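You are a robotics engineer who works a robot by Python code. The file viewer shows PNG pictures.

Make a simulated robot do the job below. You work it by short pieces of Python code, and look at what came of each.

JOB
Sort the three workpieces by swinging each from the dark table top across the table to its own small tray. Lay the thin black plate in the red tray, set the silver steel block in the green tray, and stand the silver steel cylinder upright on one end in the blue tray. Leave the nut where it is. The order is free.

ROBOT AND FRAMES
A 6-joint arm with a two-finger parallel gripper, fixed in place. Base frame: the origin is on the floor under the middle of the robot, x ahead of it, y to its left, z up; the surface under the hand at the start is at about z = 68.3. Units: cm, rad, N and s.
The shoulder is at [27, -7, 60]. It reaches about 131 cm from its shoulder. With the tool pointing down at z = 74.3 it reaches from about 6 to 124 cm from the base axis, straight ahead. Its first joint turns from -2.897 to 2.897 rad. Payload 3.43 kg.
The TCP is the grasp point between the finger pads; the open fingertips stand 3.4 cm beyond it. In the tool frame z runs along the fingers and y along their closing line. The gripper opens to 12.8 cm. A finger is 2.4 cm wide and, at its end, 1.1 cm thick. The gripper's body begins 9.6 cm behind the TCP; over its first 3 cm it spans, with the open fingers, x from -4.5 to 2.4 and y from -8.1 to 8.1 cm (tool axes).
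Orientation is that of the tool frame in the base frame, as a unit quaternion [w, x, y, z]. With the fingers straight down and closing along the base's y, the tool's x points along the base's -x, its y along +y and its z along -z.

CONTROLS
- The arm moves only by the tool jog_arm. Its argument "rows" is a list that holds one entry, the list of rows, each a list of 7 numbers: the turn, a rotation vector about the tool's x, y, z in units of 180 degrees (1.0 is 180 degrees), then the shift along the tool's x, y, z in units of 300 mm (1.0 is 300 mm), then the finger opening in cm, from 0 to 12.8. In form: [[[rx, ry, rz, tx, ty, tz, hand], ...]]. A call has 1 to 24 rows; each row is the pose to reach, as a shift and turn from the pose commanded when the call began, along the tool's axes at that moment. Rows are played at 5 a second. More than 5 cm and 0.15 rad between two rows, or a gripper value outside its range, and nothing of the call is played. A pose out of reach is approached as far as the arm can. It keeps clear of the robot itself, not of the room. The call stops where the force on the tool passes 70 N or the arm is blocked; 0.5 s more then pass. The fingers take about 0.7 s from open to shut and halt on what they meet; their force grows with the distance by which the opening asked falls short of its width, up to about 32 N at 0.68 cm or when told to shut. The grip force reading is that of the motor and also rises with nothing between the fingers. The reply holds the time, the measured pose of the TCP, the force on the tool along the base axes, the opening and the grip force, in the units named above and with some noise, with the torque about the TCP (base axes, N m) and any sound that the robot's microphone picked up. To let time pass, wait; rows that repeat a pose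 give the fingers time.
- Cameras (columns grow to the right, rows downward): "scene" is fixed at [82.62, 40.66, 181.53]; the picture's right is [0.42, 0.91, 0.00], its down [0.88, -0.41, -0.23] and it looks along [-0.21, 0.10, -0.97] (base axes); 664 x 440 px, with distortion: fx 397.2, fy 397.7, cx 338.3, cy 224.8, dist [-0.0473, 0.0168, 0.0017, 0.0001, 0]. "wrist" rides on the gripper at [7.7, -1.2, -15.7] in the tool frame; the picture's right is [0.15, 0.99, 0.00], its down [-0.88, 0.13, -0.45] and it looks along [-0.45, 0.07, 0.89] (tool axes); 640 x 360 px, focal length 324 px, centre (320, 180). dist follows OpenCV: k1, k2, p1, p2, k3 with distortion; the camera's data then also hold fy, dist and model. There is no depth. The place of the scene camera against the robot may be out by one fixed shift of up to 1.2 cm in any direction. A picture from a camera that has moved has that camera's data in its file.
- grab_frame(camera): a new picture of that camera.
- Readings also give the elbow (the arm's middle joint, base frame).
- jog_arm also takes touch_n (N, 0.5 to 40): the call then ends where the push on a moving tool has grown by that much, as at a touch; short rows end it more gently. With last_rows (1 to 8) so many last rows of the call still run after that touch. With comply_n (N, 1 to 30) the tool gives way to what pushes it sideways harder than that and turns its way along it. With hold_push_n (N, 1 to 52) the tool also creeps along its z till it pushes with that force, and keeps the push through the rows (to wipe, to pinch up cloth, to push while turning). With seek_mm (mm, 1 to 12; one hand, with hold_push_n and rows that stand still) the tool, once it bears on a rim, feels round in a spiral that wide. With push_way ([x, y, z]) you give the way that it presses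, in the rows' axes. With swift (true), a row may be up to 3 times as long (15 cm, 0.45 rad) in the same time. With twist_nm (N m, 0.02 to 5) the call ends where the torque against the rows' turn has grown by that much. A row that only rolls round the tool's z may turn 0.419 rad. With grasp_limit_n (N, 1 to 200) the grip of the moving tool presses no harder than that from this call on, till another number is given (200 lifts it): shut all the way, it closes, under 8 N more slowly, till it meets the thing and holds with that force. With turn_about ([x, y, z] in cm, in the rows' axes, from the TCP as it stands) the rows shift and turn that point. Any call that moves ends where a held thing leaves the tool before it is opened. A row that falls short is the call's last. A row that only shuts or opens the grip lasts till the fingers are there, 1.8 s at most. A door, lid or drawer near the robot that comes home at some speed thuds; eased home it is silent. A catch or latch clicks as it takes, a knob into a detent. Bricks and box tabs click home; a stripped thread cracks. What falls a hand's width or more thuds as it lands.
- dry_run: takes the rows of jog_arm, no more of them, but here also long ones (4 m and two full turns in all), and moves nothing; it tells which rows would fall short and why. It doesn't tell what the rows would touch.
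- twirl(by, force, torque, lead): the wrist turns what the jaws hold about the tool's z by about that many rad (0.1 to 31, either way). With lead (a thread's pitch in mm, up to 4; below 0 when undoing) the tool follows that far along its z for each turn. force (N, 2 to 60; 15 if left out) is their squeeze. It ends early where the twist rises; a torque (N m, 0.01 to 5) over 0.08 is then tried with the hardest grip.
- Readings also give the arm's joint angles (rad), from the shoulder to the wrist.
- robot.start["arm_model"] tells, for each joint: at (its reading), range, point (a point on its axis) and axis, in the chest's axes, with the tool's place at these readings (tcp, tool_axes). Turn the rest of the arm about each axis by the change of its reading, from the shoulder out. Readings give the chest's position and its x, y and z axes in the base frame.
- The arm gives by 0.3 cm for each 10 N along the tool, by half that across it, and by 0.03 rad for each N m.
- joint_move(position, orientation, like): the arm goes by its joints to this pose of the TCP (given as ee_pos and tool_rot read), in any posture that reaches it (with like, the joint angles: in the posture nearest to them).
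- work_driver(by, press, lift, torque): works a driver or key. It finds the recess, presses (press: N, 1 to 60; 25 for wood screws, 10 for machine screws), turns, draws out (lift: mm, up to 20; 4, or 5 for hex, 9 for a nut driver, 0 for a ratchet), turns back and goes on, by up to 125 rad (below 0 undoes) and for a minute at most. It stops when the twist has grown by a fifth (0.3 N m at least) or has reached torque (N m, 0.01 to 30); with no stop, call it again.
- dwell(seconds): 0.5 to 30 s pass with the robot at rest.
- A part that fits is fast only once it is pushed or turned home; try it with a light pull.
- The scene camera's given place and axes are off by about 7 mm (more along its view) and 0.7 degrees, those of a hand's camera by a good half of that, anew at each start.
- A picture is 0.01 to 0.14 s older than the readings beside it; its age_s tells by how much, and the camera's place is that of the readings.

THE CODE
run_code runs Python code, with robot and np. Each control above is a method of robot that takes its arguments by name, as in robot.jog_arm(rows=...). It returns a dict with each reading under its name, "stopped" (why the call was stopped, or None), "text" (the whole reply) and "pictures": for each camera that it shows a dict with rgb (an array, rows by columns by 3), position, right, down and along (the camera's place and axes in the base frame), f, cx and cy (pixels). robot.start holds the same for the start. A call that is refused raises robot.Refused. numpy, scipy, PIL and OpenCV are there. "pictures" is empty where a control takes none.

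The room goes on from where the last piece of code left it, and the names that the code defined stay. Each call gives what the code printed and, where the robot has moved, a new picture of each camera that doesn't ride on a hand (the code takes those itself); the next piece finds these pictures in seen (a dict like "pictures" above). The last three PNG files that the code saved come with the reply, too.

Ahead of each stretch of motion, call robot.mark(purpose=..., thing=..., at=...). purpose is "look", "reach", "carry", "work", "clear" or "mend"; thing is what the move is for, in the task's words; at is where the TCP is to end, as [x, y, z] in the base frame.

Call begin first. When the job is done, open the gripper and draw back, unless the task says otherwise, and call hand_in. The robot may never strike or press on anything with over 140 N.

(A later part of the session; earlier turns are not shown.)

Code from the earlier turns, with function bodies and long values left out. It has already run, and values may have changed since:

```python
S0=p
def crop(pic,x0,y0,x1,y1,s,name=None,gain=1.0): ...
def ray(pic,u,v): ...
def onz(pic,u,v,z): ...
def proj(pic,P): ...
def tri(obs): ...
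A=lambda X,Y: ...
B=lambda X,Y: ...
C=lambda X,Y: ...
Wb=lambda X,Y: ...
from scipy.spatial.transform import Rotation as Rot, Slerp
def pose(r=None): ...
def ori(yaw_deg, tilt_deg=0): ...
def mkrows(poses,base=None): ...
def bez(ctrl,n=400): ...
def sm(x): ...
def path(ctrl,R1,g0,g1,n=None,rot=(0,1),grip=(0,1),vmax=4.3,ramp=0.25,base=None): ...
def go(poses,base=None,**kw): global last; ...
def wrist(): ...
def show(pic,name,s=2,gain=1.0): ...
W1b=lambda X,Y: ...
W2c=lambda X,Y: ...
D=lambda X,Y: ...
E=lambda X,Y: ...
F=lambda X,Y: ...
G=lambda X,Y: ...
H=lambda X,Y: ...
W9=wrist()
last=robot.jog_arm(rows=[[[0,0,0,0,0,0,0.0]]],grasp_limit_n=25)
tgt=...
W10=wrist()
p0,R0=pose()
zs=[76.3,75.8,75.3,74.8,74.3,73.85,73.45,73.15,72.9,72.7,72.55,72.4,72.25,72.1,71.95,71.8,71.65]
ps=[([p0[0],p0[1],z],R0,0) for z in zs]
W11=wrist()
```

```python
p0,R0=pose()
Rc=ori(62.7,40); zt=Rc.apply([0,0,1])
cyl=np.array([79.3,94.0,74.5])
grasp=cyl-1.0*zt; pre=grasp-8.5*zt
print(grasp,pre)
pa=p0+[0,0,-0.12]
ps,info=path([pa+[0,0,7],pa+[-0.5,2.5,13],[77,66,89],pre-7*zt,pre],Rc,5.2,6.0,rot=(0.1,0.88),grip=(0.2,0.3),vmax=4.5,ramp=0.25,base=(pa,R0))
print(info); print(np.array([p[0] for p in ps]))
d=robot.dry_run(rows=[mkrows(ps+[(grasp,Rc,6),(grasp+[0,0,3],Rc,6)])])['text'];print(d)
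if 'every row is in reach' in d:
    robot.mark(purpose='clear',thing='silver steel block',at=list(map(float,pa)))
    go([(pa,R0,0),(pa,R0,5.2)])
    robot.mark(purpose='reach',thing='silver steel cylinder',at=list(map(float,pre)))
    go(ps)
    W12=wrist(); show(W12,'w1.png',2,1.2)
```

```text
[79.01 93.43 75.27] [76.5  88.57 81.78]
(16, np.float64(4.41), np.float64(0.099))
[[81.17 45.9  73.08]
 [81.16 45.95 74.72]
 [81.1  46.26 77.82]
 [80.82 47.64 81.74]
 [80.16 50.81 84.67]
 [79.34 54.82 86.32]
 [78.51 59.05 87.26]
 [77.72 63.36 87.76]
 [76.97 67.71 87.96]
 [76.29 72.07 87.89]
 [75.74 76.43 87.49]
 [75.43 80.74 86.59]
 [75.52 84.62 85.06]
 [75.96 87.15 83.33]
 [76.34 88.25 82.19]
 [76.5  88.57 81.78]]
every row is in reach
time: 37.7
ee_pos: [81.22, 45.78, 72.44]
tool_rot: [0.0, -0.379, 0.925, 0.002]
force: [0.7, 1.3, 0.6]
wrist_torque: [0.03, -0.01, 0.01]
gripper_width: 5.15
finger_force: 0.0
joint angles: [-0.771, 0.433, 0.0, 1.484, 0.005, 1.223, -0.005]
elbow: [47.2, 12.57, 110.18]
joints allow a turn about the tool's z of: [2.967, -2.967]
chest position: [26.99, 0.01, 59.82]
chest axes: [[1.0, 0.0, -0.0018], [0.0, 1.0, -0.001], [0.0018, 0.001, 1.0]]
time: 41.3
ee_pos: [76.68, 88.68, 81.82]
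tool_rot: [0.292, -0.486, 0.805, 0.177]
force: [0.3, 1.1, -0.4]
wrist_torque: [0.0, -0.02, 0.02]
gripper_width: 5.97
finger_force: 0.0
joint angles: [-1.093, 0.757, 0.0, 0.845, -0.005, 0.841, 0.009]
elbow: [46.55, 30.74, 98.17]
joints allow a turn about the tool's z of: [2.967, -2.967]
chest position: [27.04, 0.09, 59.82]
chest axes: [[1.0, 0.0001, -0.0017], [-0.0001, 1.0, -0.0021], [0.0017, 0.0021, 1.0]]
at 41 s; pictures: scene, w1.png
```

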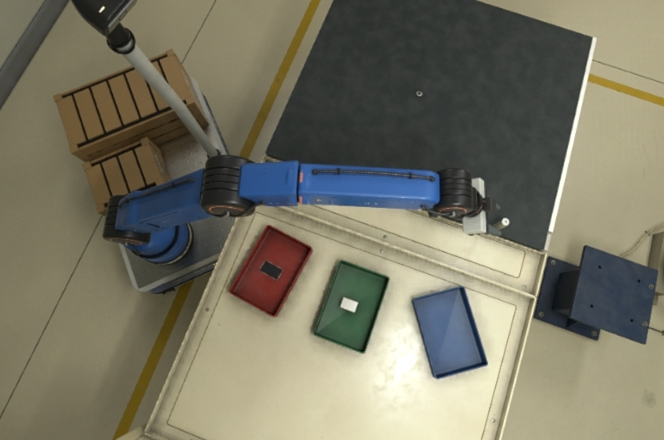

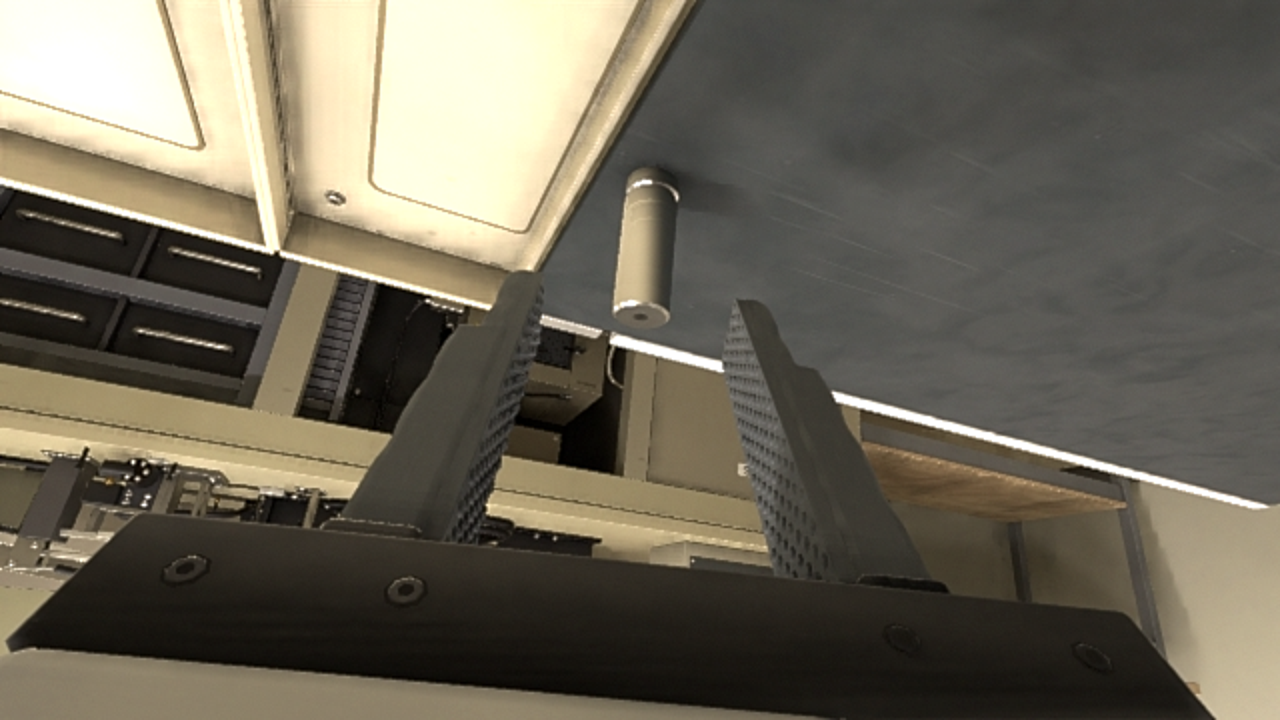

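```python
crop(W12,280,70,370,180,10,'a.png',1.3)
J=lambda X,Y:(W12,X/2,Y/2)
print('top',tri([B(535,1170),J(641,316)]),tri([A(1174,909),J(641,316)]))
print('base front',onz(*J(654,166),71.0))
for z in (76.5,77,77.5): print(z,onz(*J(641,316),z),np.linalg.norm(onz(*J(613,312),z)-onz(*J(670,319),z)))
print('div end',tri([J(274,251),(S0,1337/2.5,745/2.5)]))
print('lip end',tri([J(533,272),(S0,1362/2.5,632/2.5)]))
print('screw',tri([J(336,198),(S0,1311/2.5,716/2.5)]))
```

```text
top (array([77.1 , 89.91, 79.97]), [0.16, 0.16]) (array([78.41, 92.31, 78.67]), [0.13, 0.13])
base front [78.99 93.67 71.  ]
76.5 [80.06 96.34 76.5 ] 2.4132849486050745
77 [79.66 95.45 77.  ] 2.3158965326000325
77.5 [79.27 94.55 77.5 ] 2.218508116594978
div end (array([100.14,  92.7 ,  71.99]), [0.76, 0.76])
lip end (array([ 90.9 , 103.15,  68.7 ]), [0.27, 0.27])
screw (array([96.54, 92.65, 69.51]), [0.58, 0.58])
at 41 s; pictures: a.png
```

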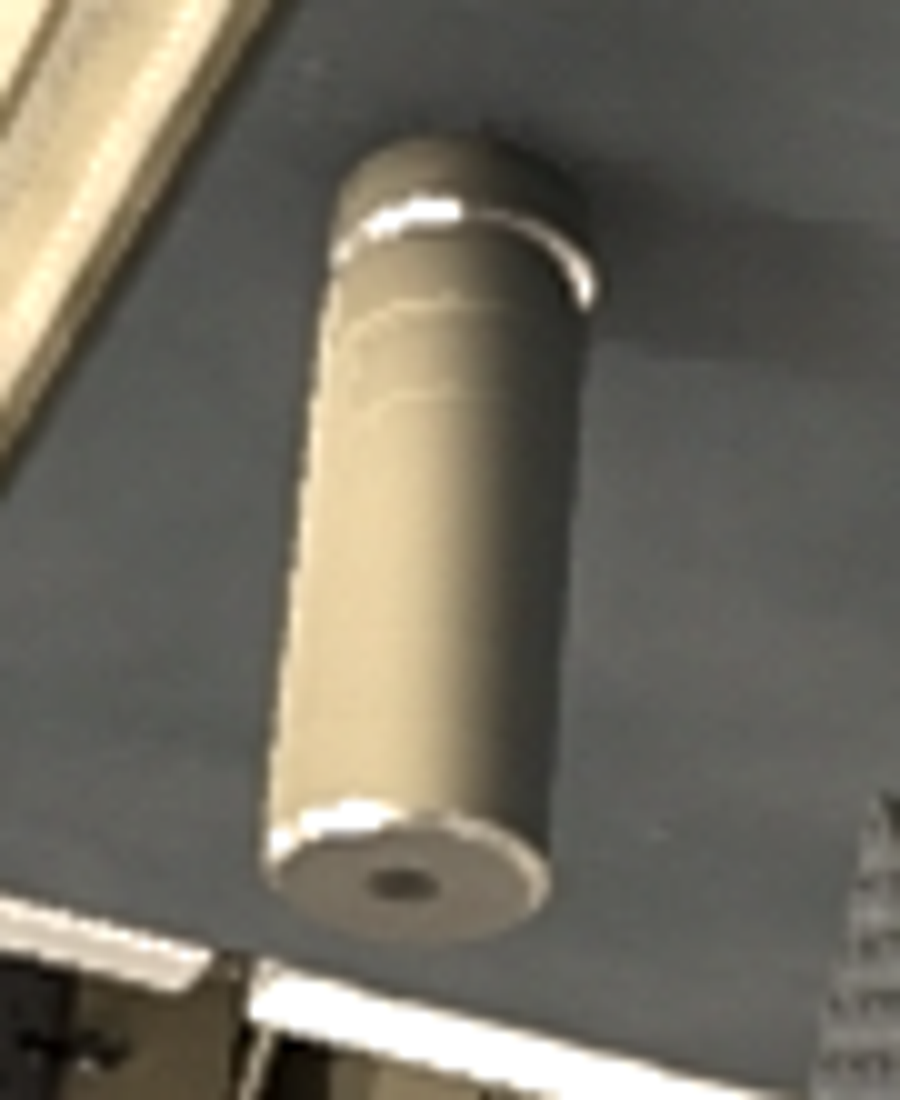

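```python
cyl=np.array([79.42,94.5,74.7]); grasp=cyl-0.9*zt
ps,info=path([grasp-4.5*zt,grasp],Rc,6.0,5.0,n=7,ramp=0.4)
print(grasp,info)
d=robot.dry_run(rows=[mkrows(ps)])['text'];print(d)
if 'every row is in reach' in d:
    robot.mark(purpose='reach',thing='silver steel cylinder',at=list(map(float,grasp)))
    go(ps)
    W13=wrist(); show(W13,'w1.png',2,1.2); crop(W13,260,80,380,220,8,'a.png',1.3)
```

```text
[79.15 93.99 75.39] (7, np.float64(1.97), np.float64(0.002))
every row is in reach
time: 43.0
ee_pos: [79.24, 94.04, 75.51]
tool_rot: [0.291, -0.488, 0.803, 0.178]
force: [-0.1, 0.7, 0.2]
wrist_torque: [-0.05, 0.0, -0.02]
gripper_width: 5.07
finger_force: 0.0
joint angles: [-1.094, 0.929, 0.0, 0.642, 0.002, 0.871, 0.002]
elbow: [49.21, 36.12, 90.63]
joints allow a turn about the tool's z of: [2.967, -2.967]
chest position: [27.05, 0.1, 59.82]
chest axes: [[1.0, -0.0001, -0.0018], [0.0001, 1.0, -0.0024], [0.0018, 0.0024, 1.0]]
at 43 s; pictures: scene, w1.png, a.png
```

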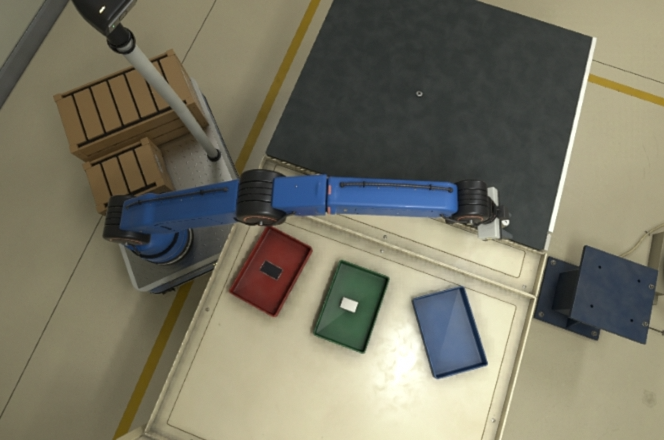

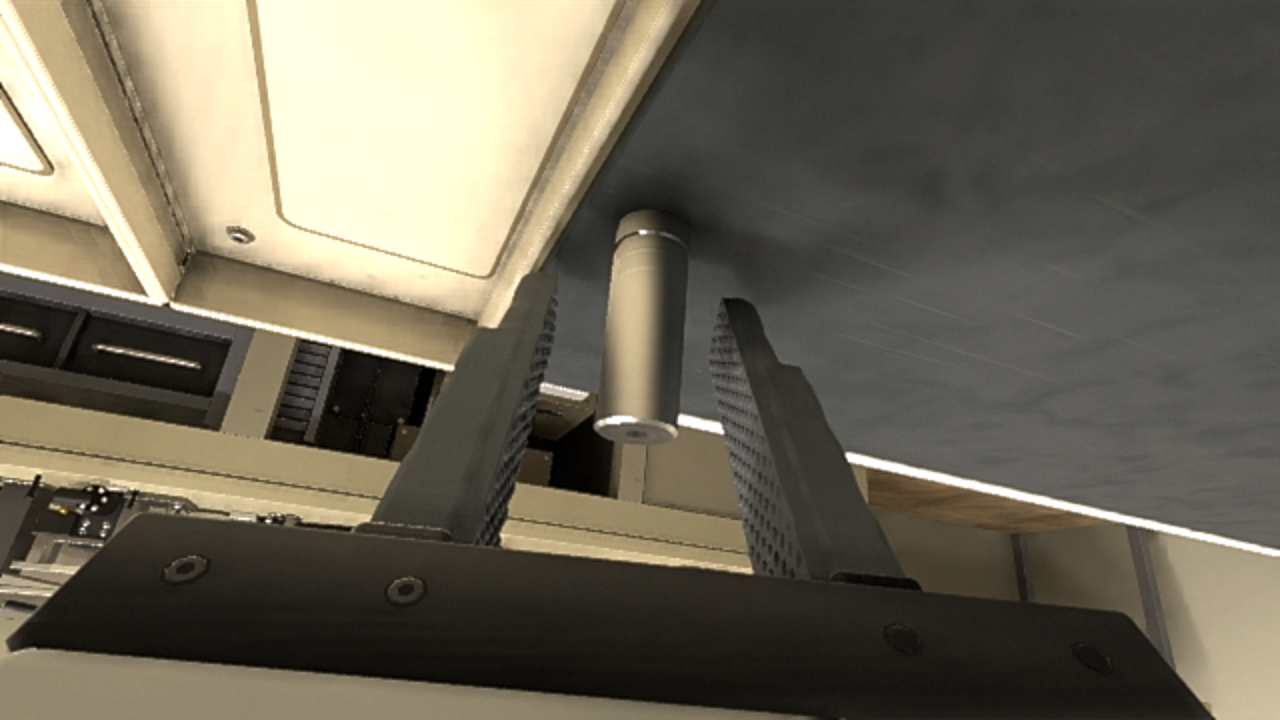

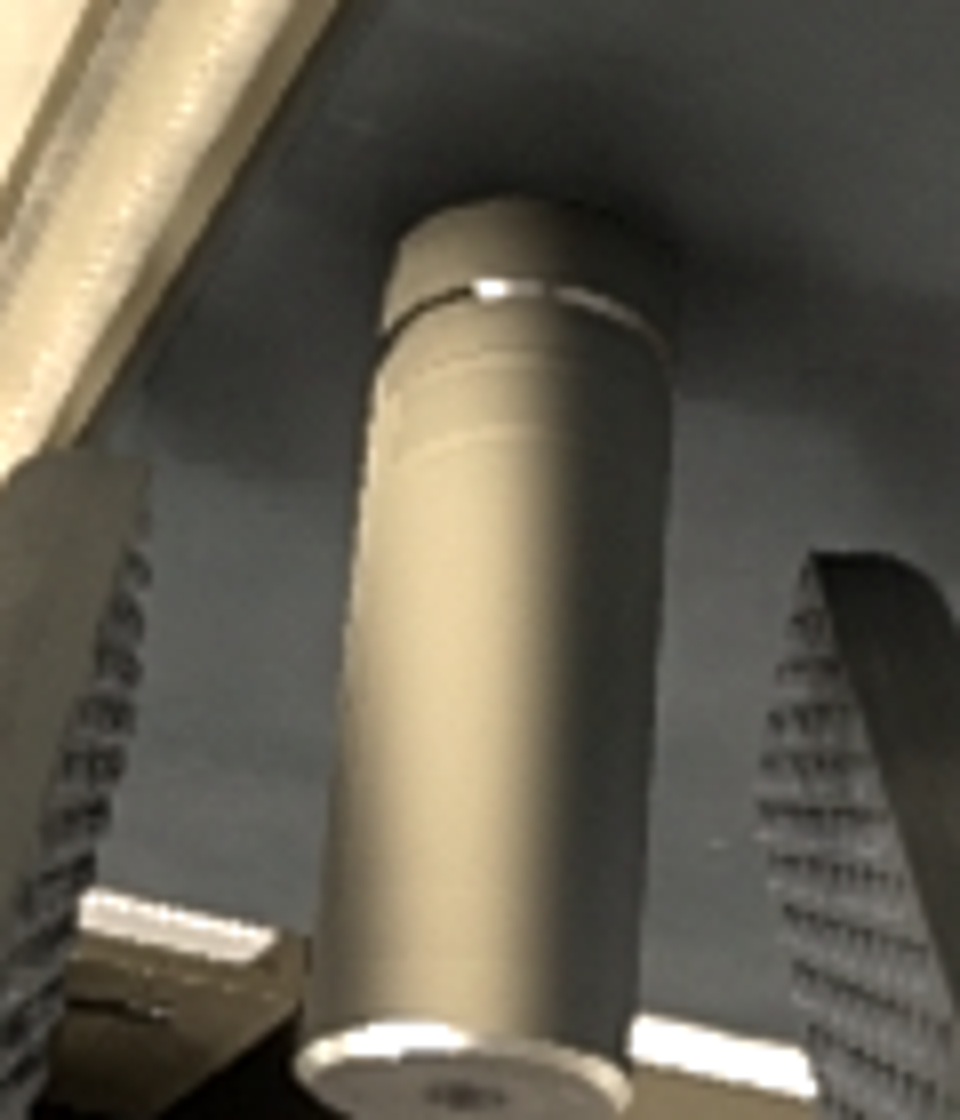

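```python
K=lambda X,Y:(W13,X/2,Y/2)
T,e=tri([(W12,280+404/10,70+884/10),(W13,260+462/8,80+1095/8)]);print(T,e)
print(tri([(W12,280+470/10,70+131/10),(W13,260+540/8,80+197/8)]), onz(W13,260+540/8,80+197/8,71))
p0,R0=pose()
for z in (73,74,75,76,77): print(z,R0.inv().apply(np.array([T[0],T[1],z])-p0))
print('div end',tri([J(274,251),K(167,304)]),'screw',tri([J(336,198),K(240,235)]))
```

```text
[79.11 94.14 77.76] [0.02, 0.02]
(array([78.77, 93.14, 71.5 ]), [0.02, 0.02]) [79.06 93.76 71.  ]
73 [1.59 0.15 1.94]
74 [0.95 0.15 1.18]
75 [0.3  0.16 0.41]
76 [-0.34  0.16 -0.36]
77 [-0.98  0.16 -1.12]
div end (array([101.66,  94.58,  71.26]), [0.06, 0.06]) screw (array([97.16, 93.74, 69.09]), [0.02, 0.02])
at 43 s; pictures: none, as the robot has not moved
```

```python
last=robot.jog_arm(rows=[[[0,0,0,0,0.2/30,0,4.4],[0,0,0,0,0.2/30,0,0.0]]],grasp_limit_n=28)
print(last['text'])
W14=wrist(); crop(W14,260,80,380,230,7,'a.png',1.3)
```

```text
time: 44.6
ee_pos: [79.03, 94.04, 75.51]
tool_rot: [0.293, -0.489, 0.803, 0.177]
force: [-0.4, 0.2, 2.0]
wrist_torque: [-0.02, 0.07, -0.02]
gripper_width: 2.15
finger_force: 26.0
joint angles: [-1.098, 0.927, 0.0, 0.649, -0.002, 0.866, 0.002]
elbow: [49.36, 35.72, 90.86]
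joints allow a turn about the tool's z of: [2.967, -2.967]
chest position: [27.04, 0.1, 59.82]
chest axes: [[1.0, 0.0, -0.0017], [0.0, 1.0, -0.0023], [0.0017, 0.0023, 1.0]]
at 45 s; pictures: scene, a.png
```

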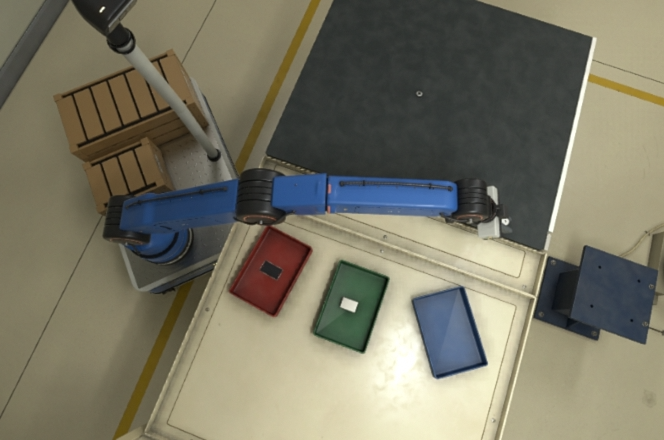

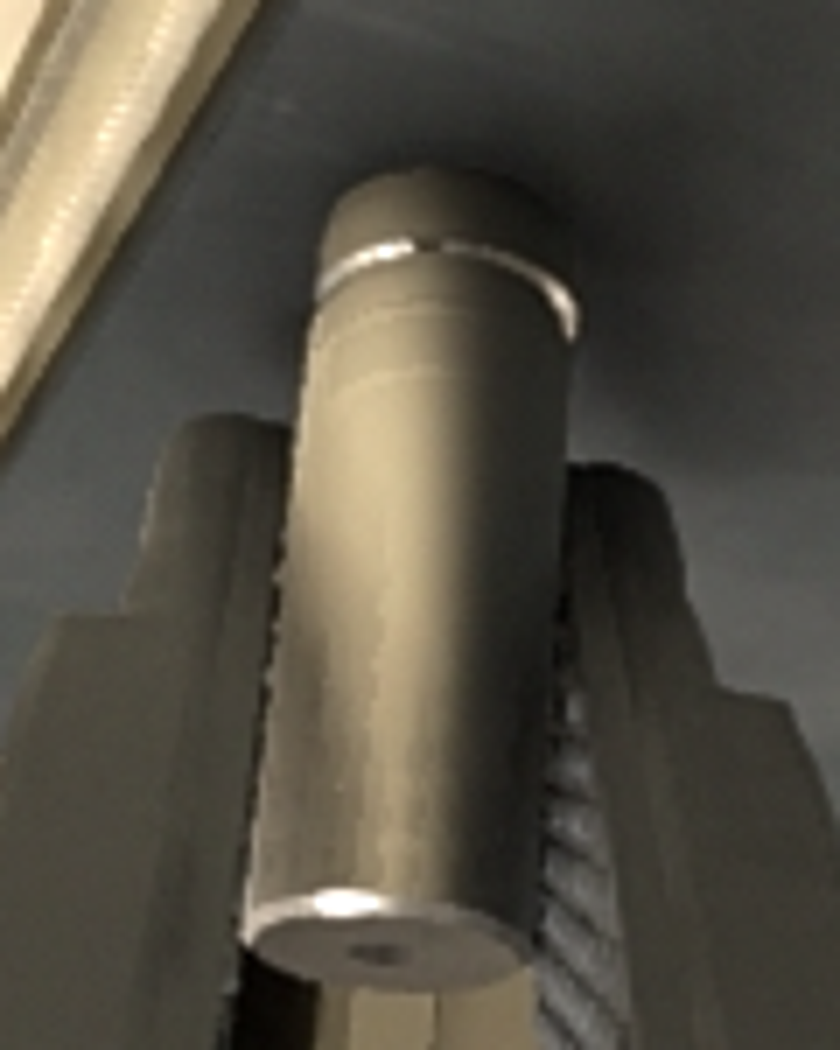

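```python
p0,R0=pose(); pg,Rg=p0,R0
Rp=Rot.from_euler('z',-16.7,degrees=True)*R0
tgt=np.array([98.5,66.8,78.0])
ps,info=path([p0+[-0.5,-1.2,4],p0+[0,-5,9],[88,78,86],[97.5,68,85],tgt+[0,0,3.5],tgt],Rp,0,0,rot=(0.12,0.88),vmax=3.6,ramp=0.3)
print(info); print(np.array([p[0] for p in ps]))
d=robot.dry_run(rows=[mkrows(ps)])['text'];print(d)
if 'every row is in reach' in d:
    robot.mark(purpose='carry',thing='silver steel cylinder',at=[98.5,66.8,73.25])
    go(ps)
    W15=wrist(); show(W15,'w1.png',2,1.2); crop(W15,260,80,380,230,7,'a.png',1.3)
```

```text
(17, np.float64(3.52), np.float64(0.039))
[[78.99 93.93 75.87]
 [78.89 93.62 76.77]
 [78.8  92.9  78.46]
 [78.98 91.44 80.78]
 [79.9  89.07 82.96]
 [81.58 86.3  84.32]
 [83.62 83.53 85.06]
 [85.82 80.82 85.44]
 [88.11 78.15 85.59]
 [90.46 75.52 85.56]
 [92.83 72.94 85.32]
 [95.2  70.4  84.74]
 [97.28 68.16 83.39]
 [98.27 67.07 81.13]
 [98.47 66.83 79.32]
 [98.5  66.8  78.37]
 [98.5  66.8  78.  ]]
every row is in reach
time: 48.9
ee_pos: [98.5, 66.96, 78.0]
tool_rot: [0.314, -0.37, 0.864, 0.131]
force: [-0.5, -0.7, -2.0]
wrist_torque: [0.03, 0.03, -0.02]
gripper_width: 2.15
finger_force: 25.3
joint angles: [-0.803, 0.644, 0.0, 1.133, 0.0, 0.667, -0.009]
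elbow: [53.53, 20.39, 103.27]
joints allow a turn about the tool's z of: [2.967, -2.967]
chest position: [27.06, 0.05, 59.82]
chest axes: [[1.0, 0.0, -0.002], [0.0, 1.0, -0.0015], [0.002, 0.0015, 1.0]]
at 49 s; pictures: scene, w1.png, a.png
```

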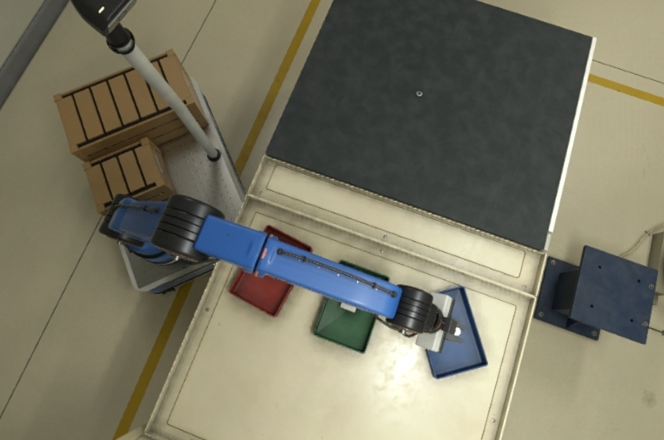

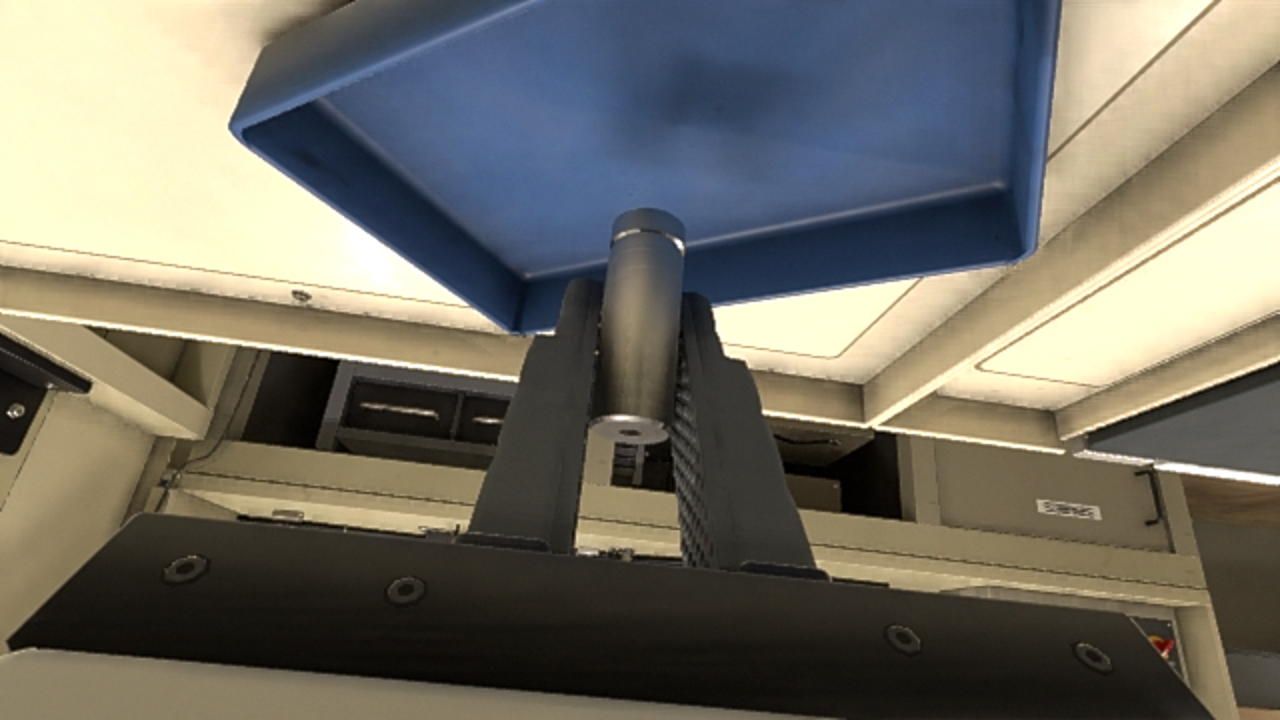

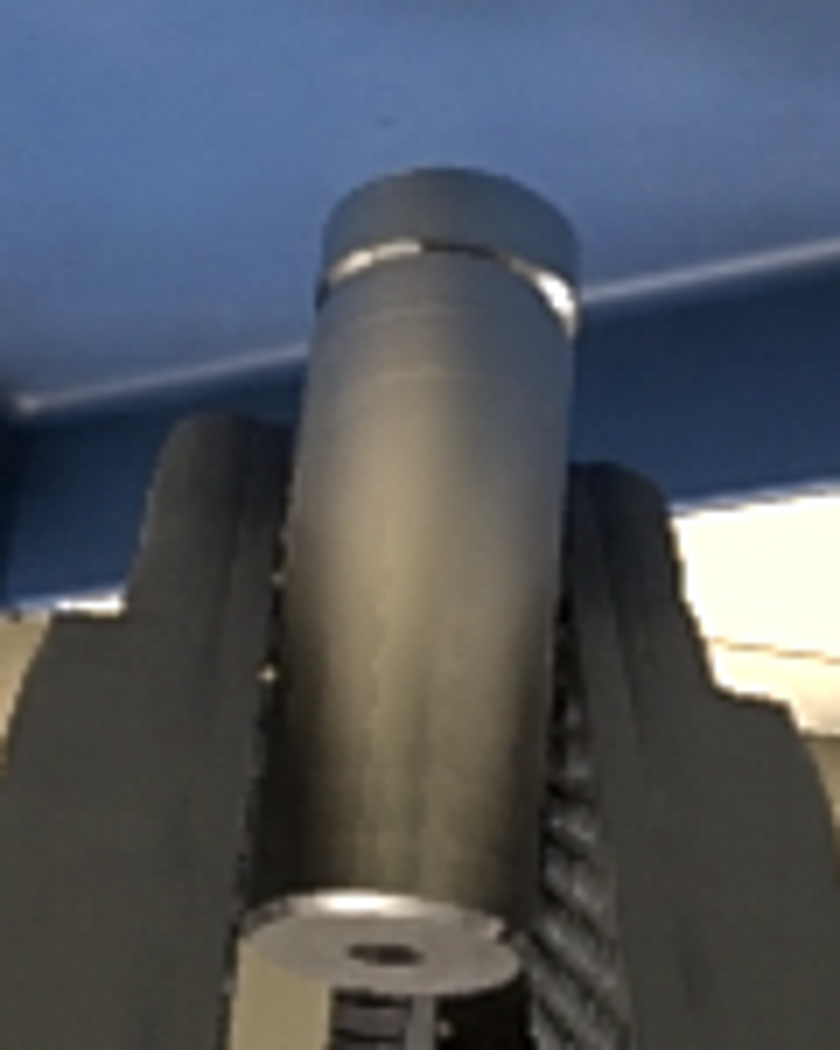

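```python
p0,R0=pose()
print('tilt of axis deg',np.degrees(np.arccos((R0*Rg.inv()).apply([0,0,1])[2])))
print(np.array([onz(W15,x/2,y/2,71.8) for x,y in [(230,128),(515,335),(1033,260)]]))
zs=[77.5,77,76.5,76,75.5,75,74.55,74.15,73.85,73.6,73.45,73.3,73.18,73.06,72.94,72.82,72.7,72.58,72.46]
ps=[([p0[0],p0[1],z],R0,0) for z in zs]
robot.mark(purpose='carry',thing='silver steel cylinder',at=[float(p0[0]),float(p0[1]),73.25])
go(ps,touch_n=3.5)
W16=wrist(); show(W16,'w1.png',2,1.2); crop(W16,260,80,380,230,7,'a.png',1.3)
```

```text
tilt of axis deg 0.30166662054148097
[[108.83  58.54  71.8 ]
 [111.76  73.2   71.8 ]
 [ 89.97  77.17  71.8 ]]
time: 52.2
ee_pos: [98.48, 67.09, 73.14]
tool_rot: [0.313, -0.372, 0.864, 0.133]
force: [-0.8, 0.0, 0.3]
wrist_torque: [0.03, 0.03, 0.03]
gripper_width: 2.15
finger_force: 25.3
joint angles: [-0.803, 0.66, 0.0, 1.203, 0.0, 0.583, -0.007]
elbow: [53.8, 20.7, 102.51]
joints allow a turn about the tool's z of: [2.967, -2.967]
chest position: [27.06, 0.05, 59.82]
chest axes: [[1.0, 0.0, -0.0019], [0.0, 1.0, -0.0015], [0.0019, 0.0015, 1.0]]
stopped in row 14: the force on the tool changed by as much as was asked; the commanded pose now lies on the row's line, as far along as the tool got
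at 52 s; pictures: scene, w1.png, a.png
```

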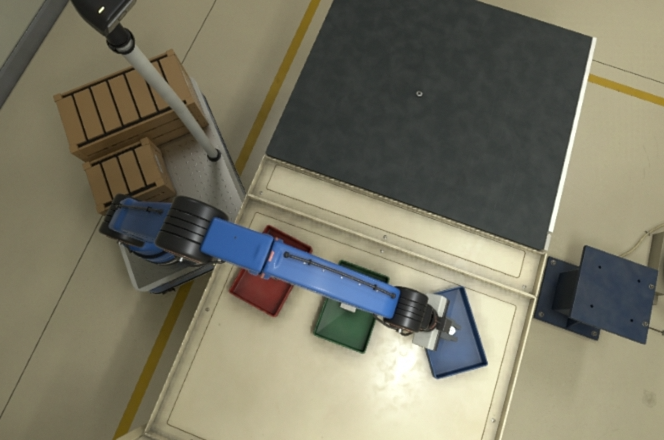

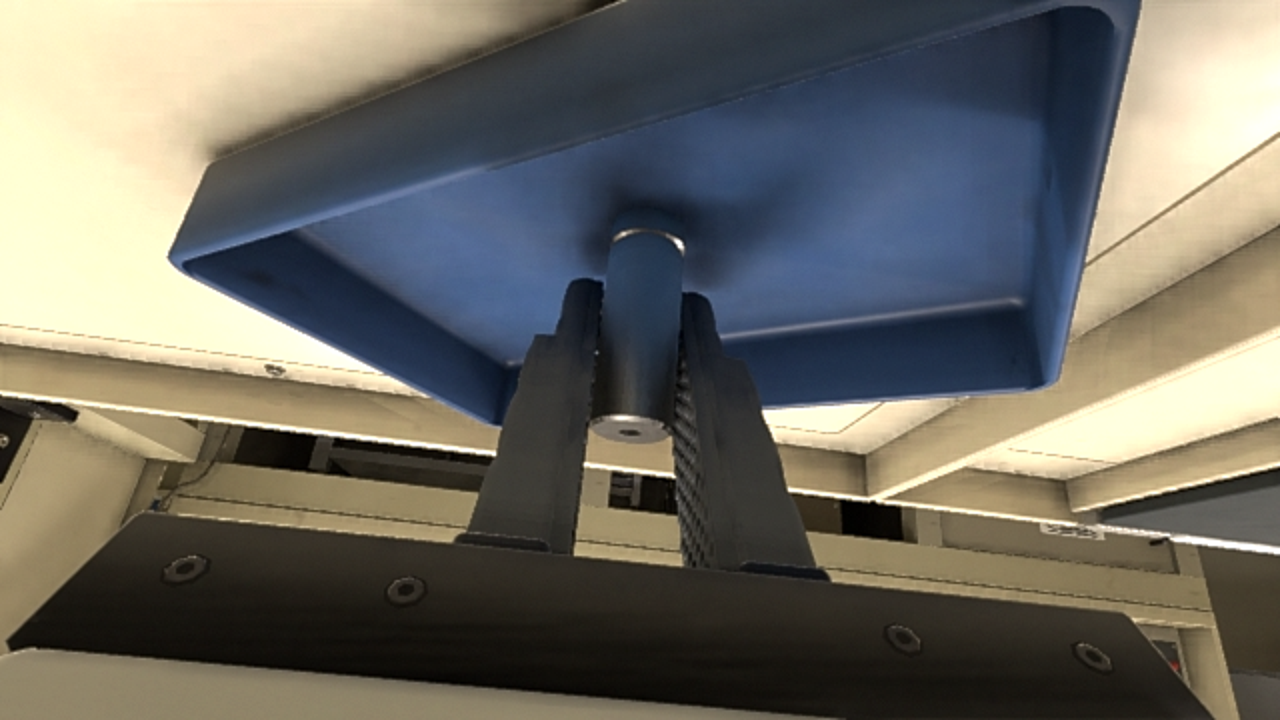

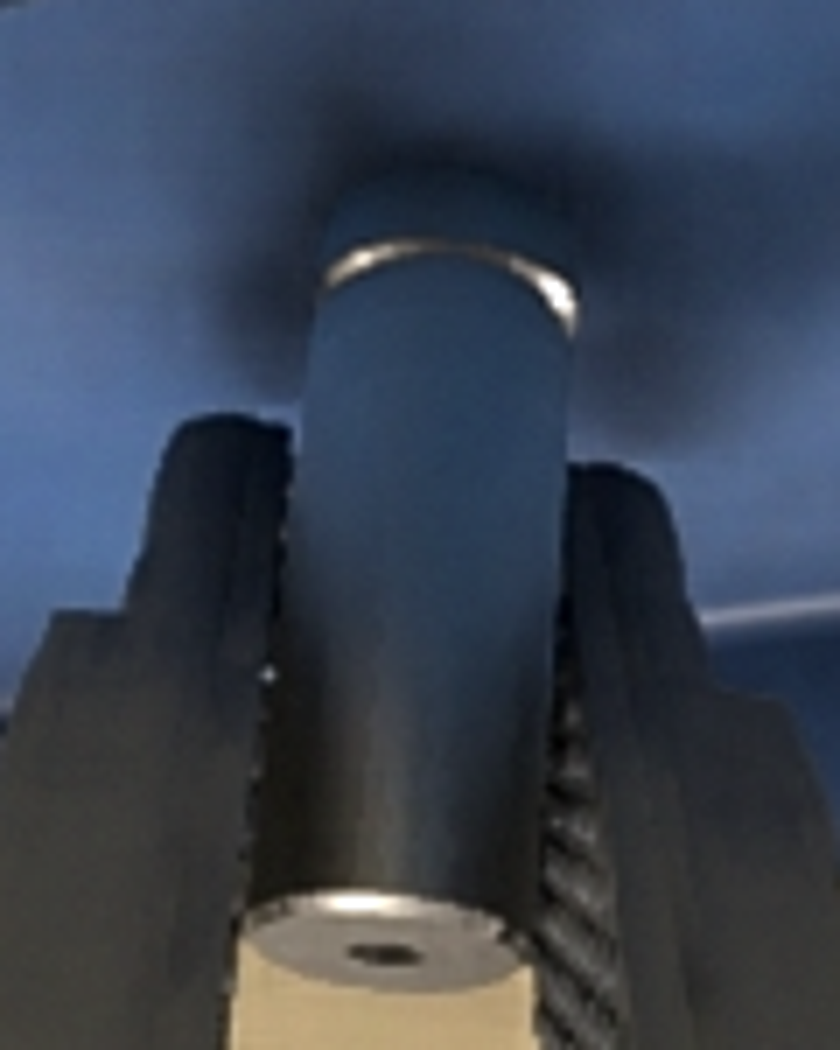

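```python
p0,R0=pose()
zt=R0.apply([0,0,1])
tgt=p0-16*zt+np.array([0,0,4])
robot.mark(purpose='clear',thing='silver steel cylinder',at=list(map(float,tgt)))
ps,info=path([p0-8*zt,tgt],R0,6.0,12.8,n=9,grip=(0.3,0.95),ramp=0.4)
print(info)
go([(p0,R0,6.0)]+ps)
W17=wrist(); show(W17,'w1.png',2,1.2)
S=robot.grab_frame(camera='scene')['pictures']['scene']
crop(S,210,60,530,400,4,'a.png')
```

```text
(9, np.float64(3.4), np.float64(0.0))
time: 55.2
ee_pos: [91.23, 59.5, 89.54]
tool_rot: [0.314, -0.369, 0.864, 0.138]
force: [0.8, -0.5, 0.1]
wrist_torque: [0.0, -0.04, 0.03]
gripper_width: 12.79
finger_force: 0.1
joint angles: [-0.801, 0.415, 0.0, 1.279, 0.012, 0.747, -0.012]
elbow: [46.29, 12.54, 110.54]
joints allow a turn about the tool's z of: [2.967, -2.967]
chest position: [27.11, -0.02, 59.76]
chest axes: [[1.0, 0.0, -0.0017], [0.0, 1.0, -0.001], [0.0017, 0.001, 1.0]]
at 55 s; pictures: scene, w1.png, a.png
```

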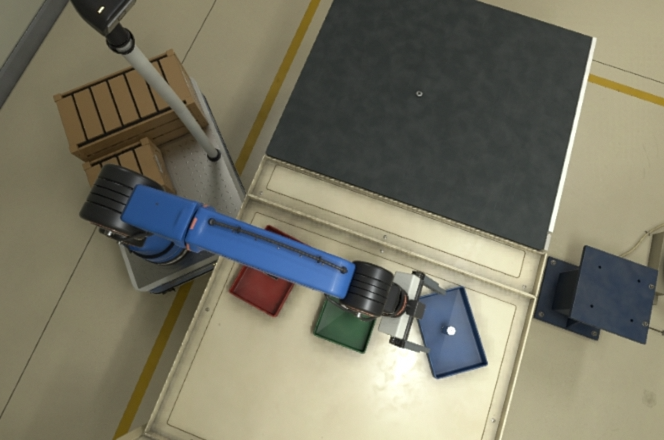

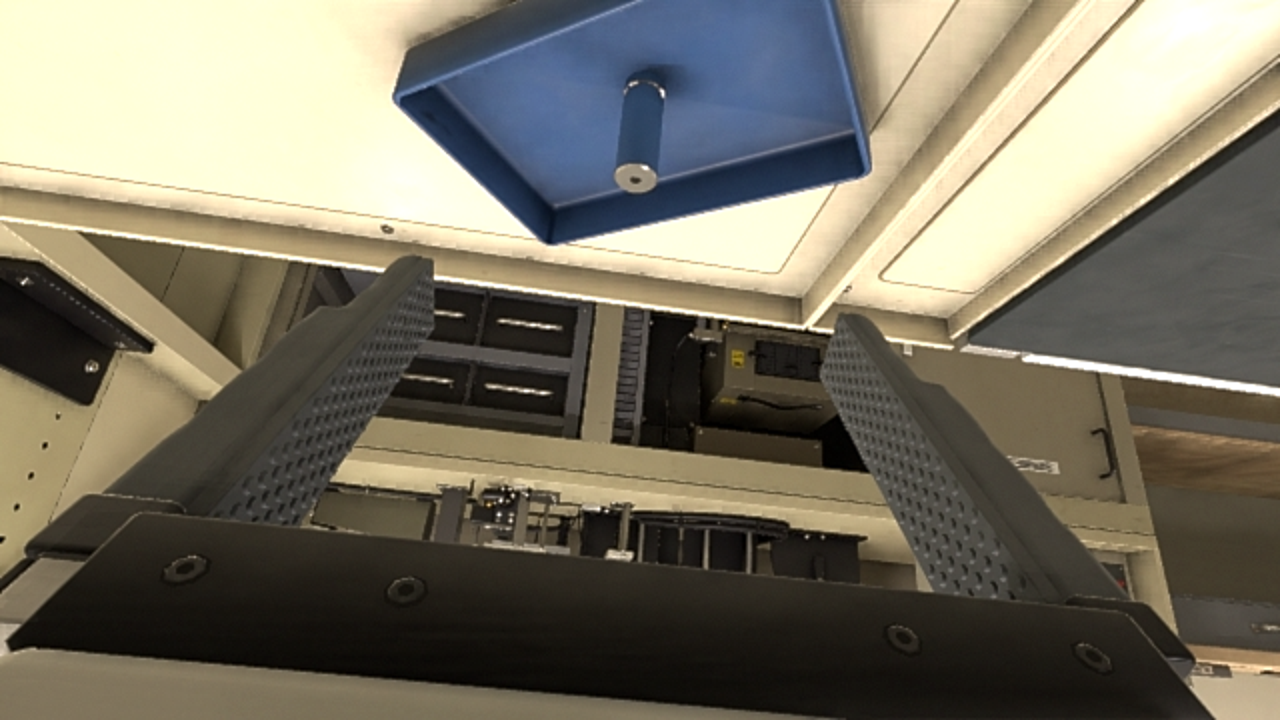

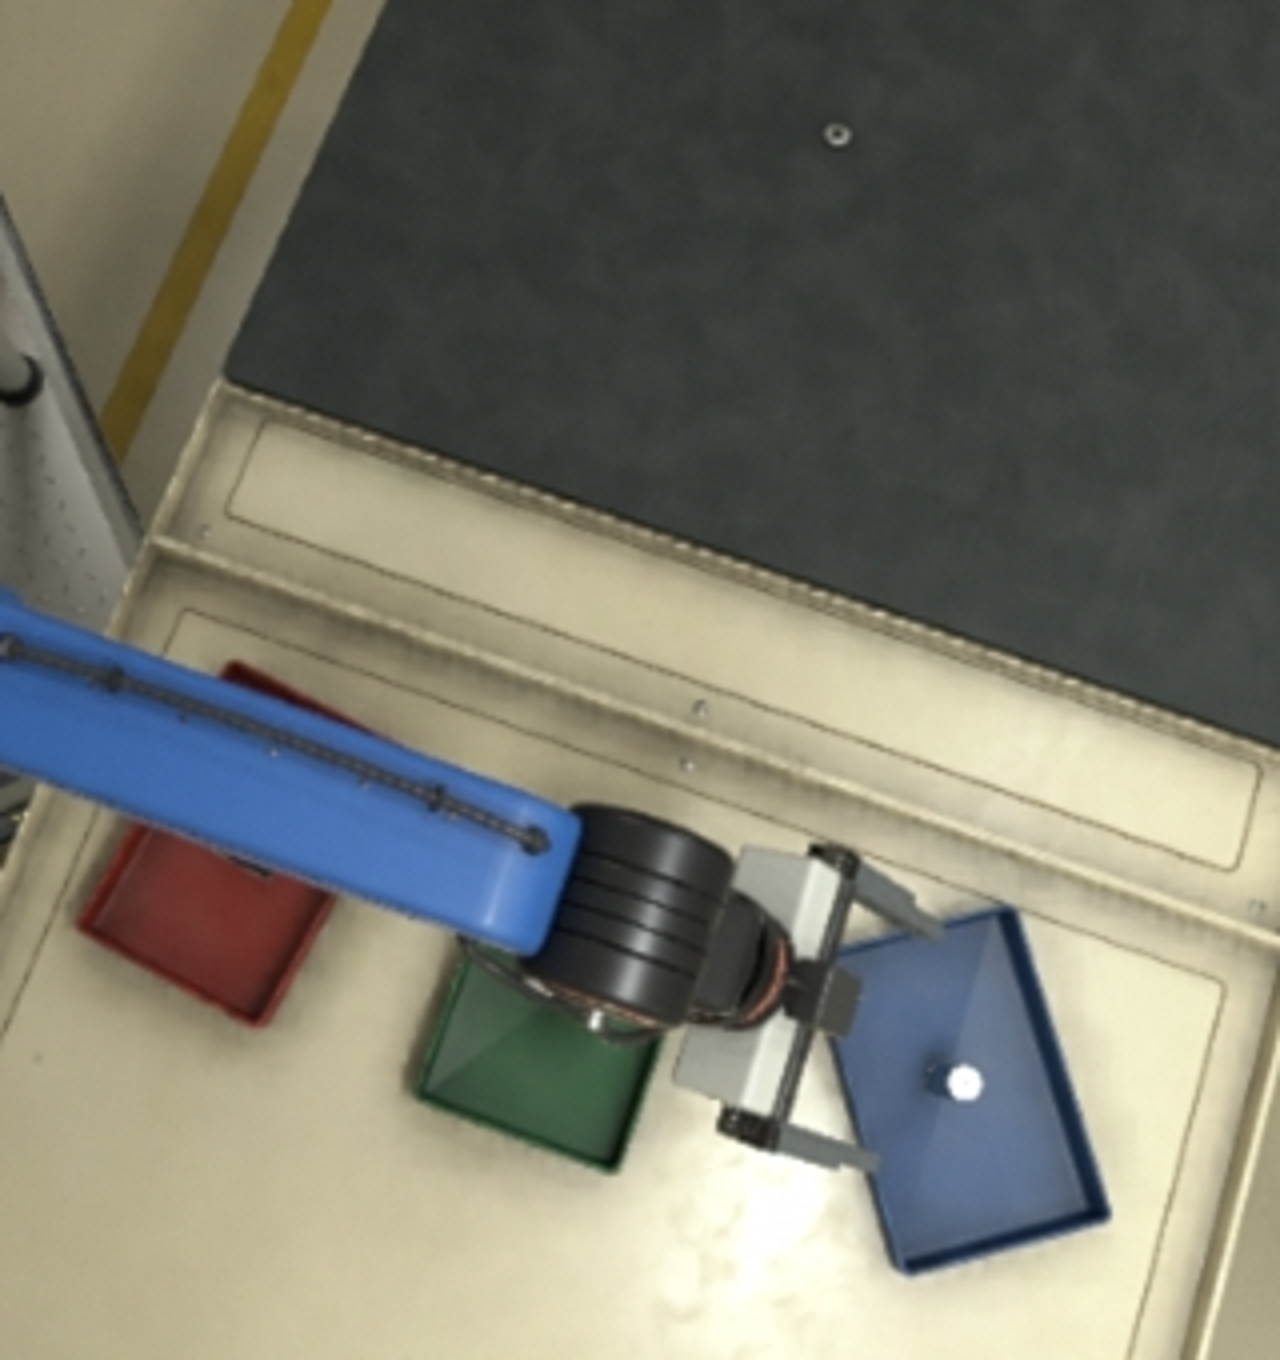

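Request:
hand_in()

```text
Handed in.
```

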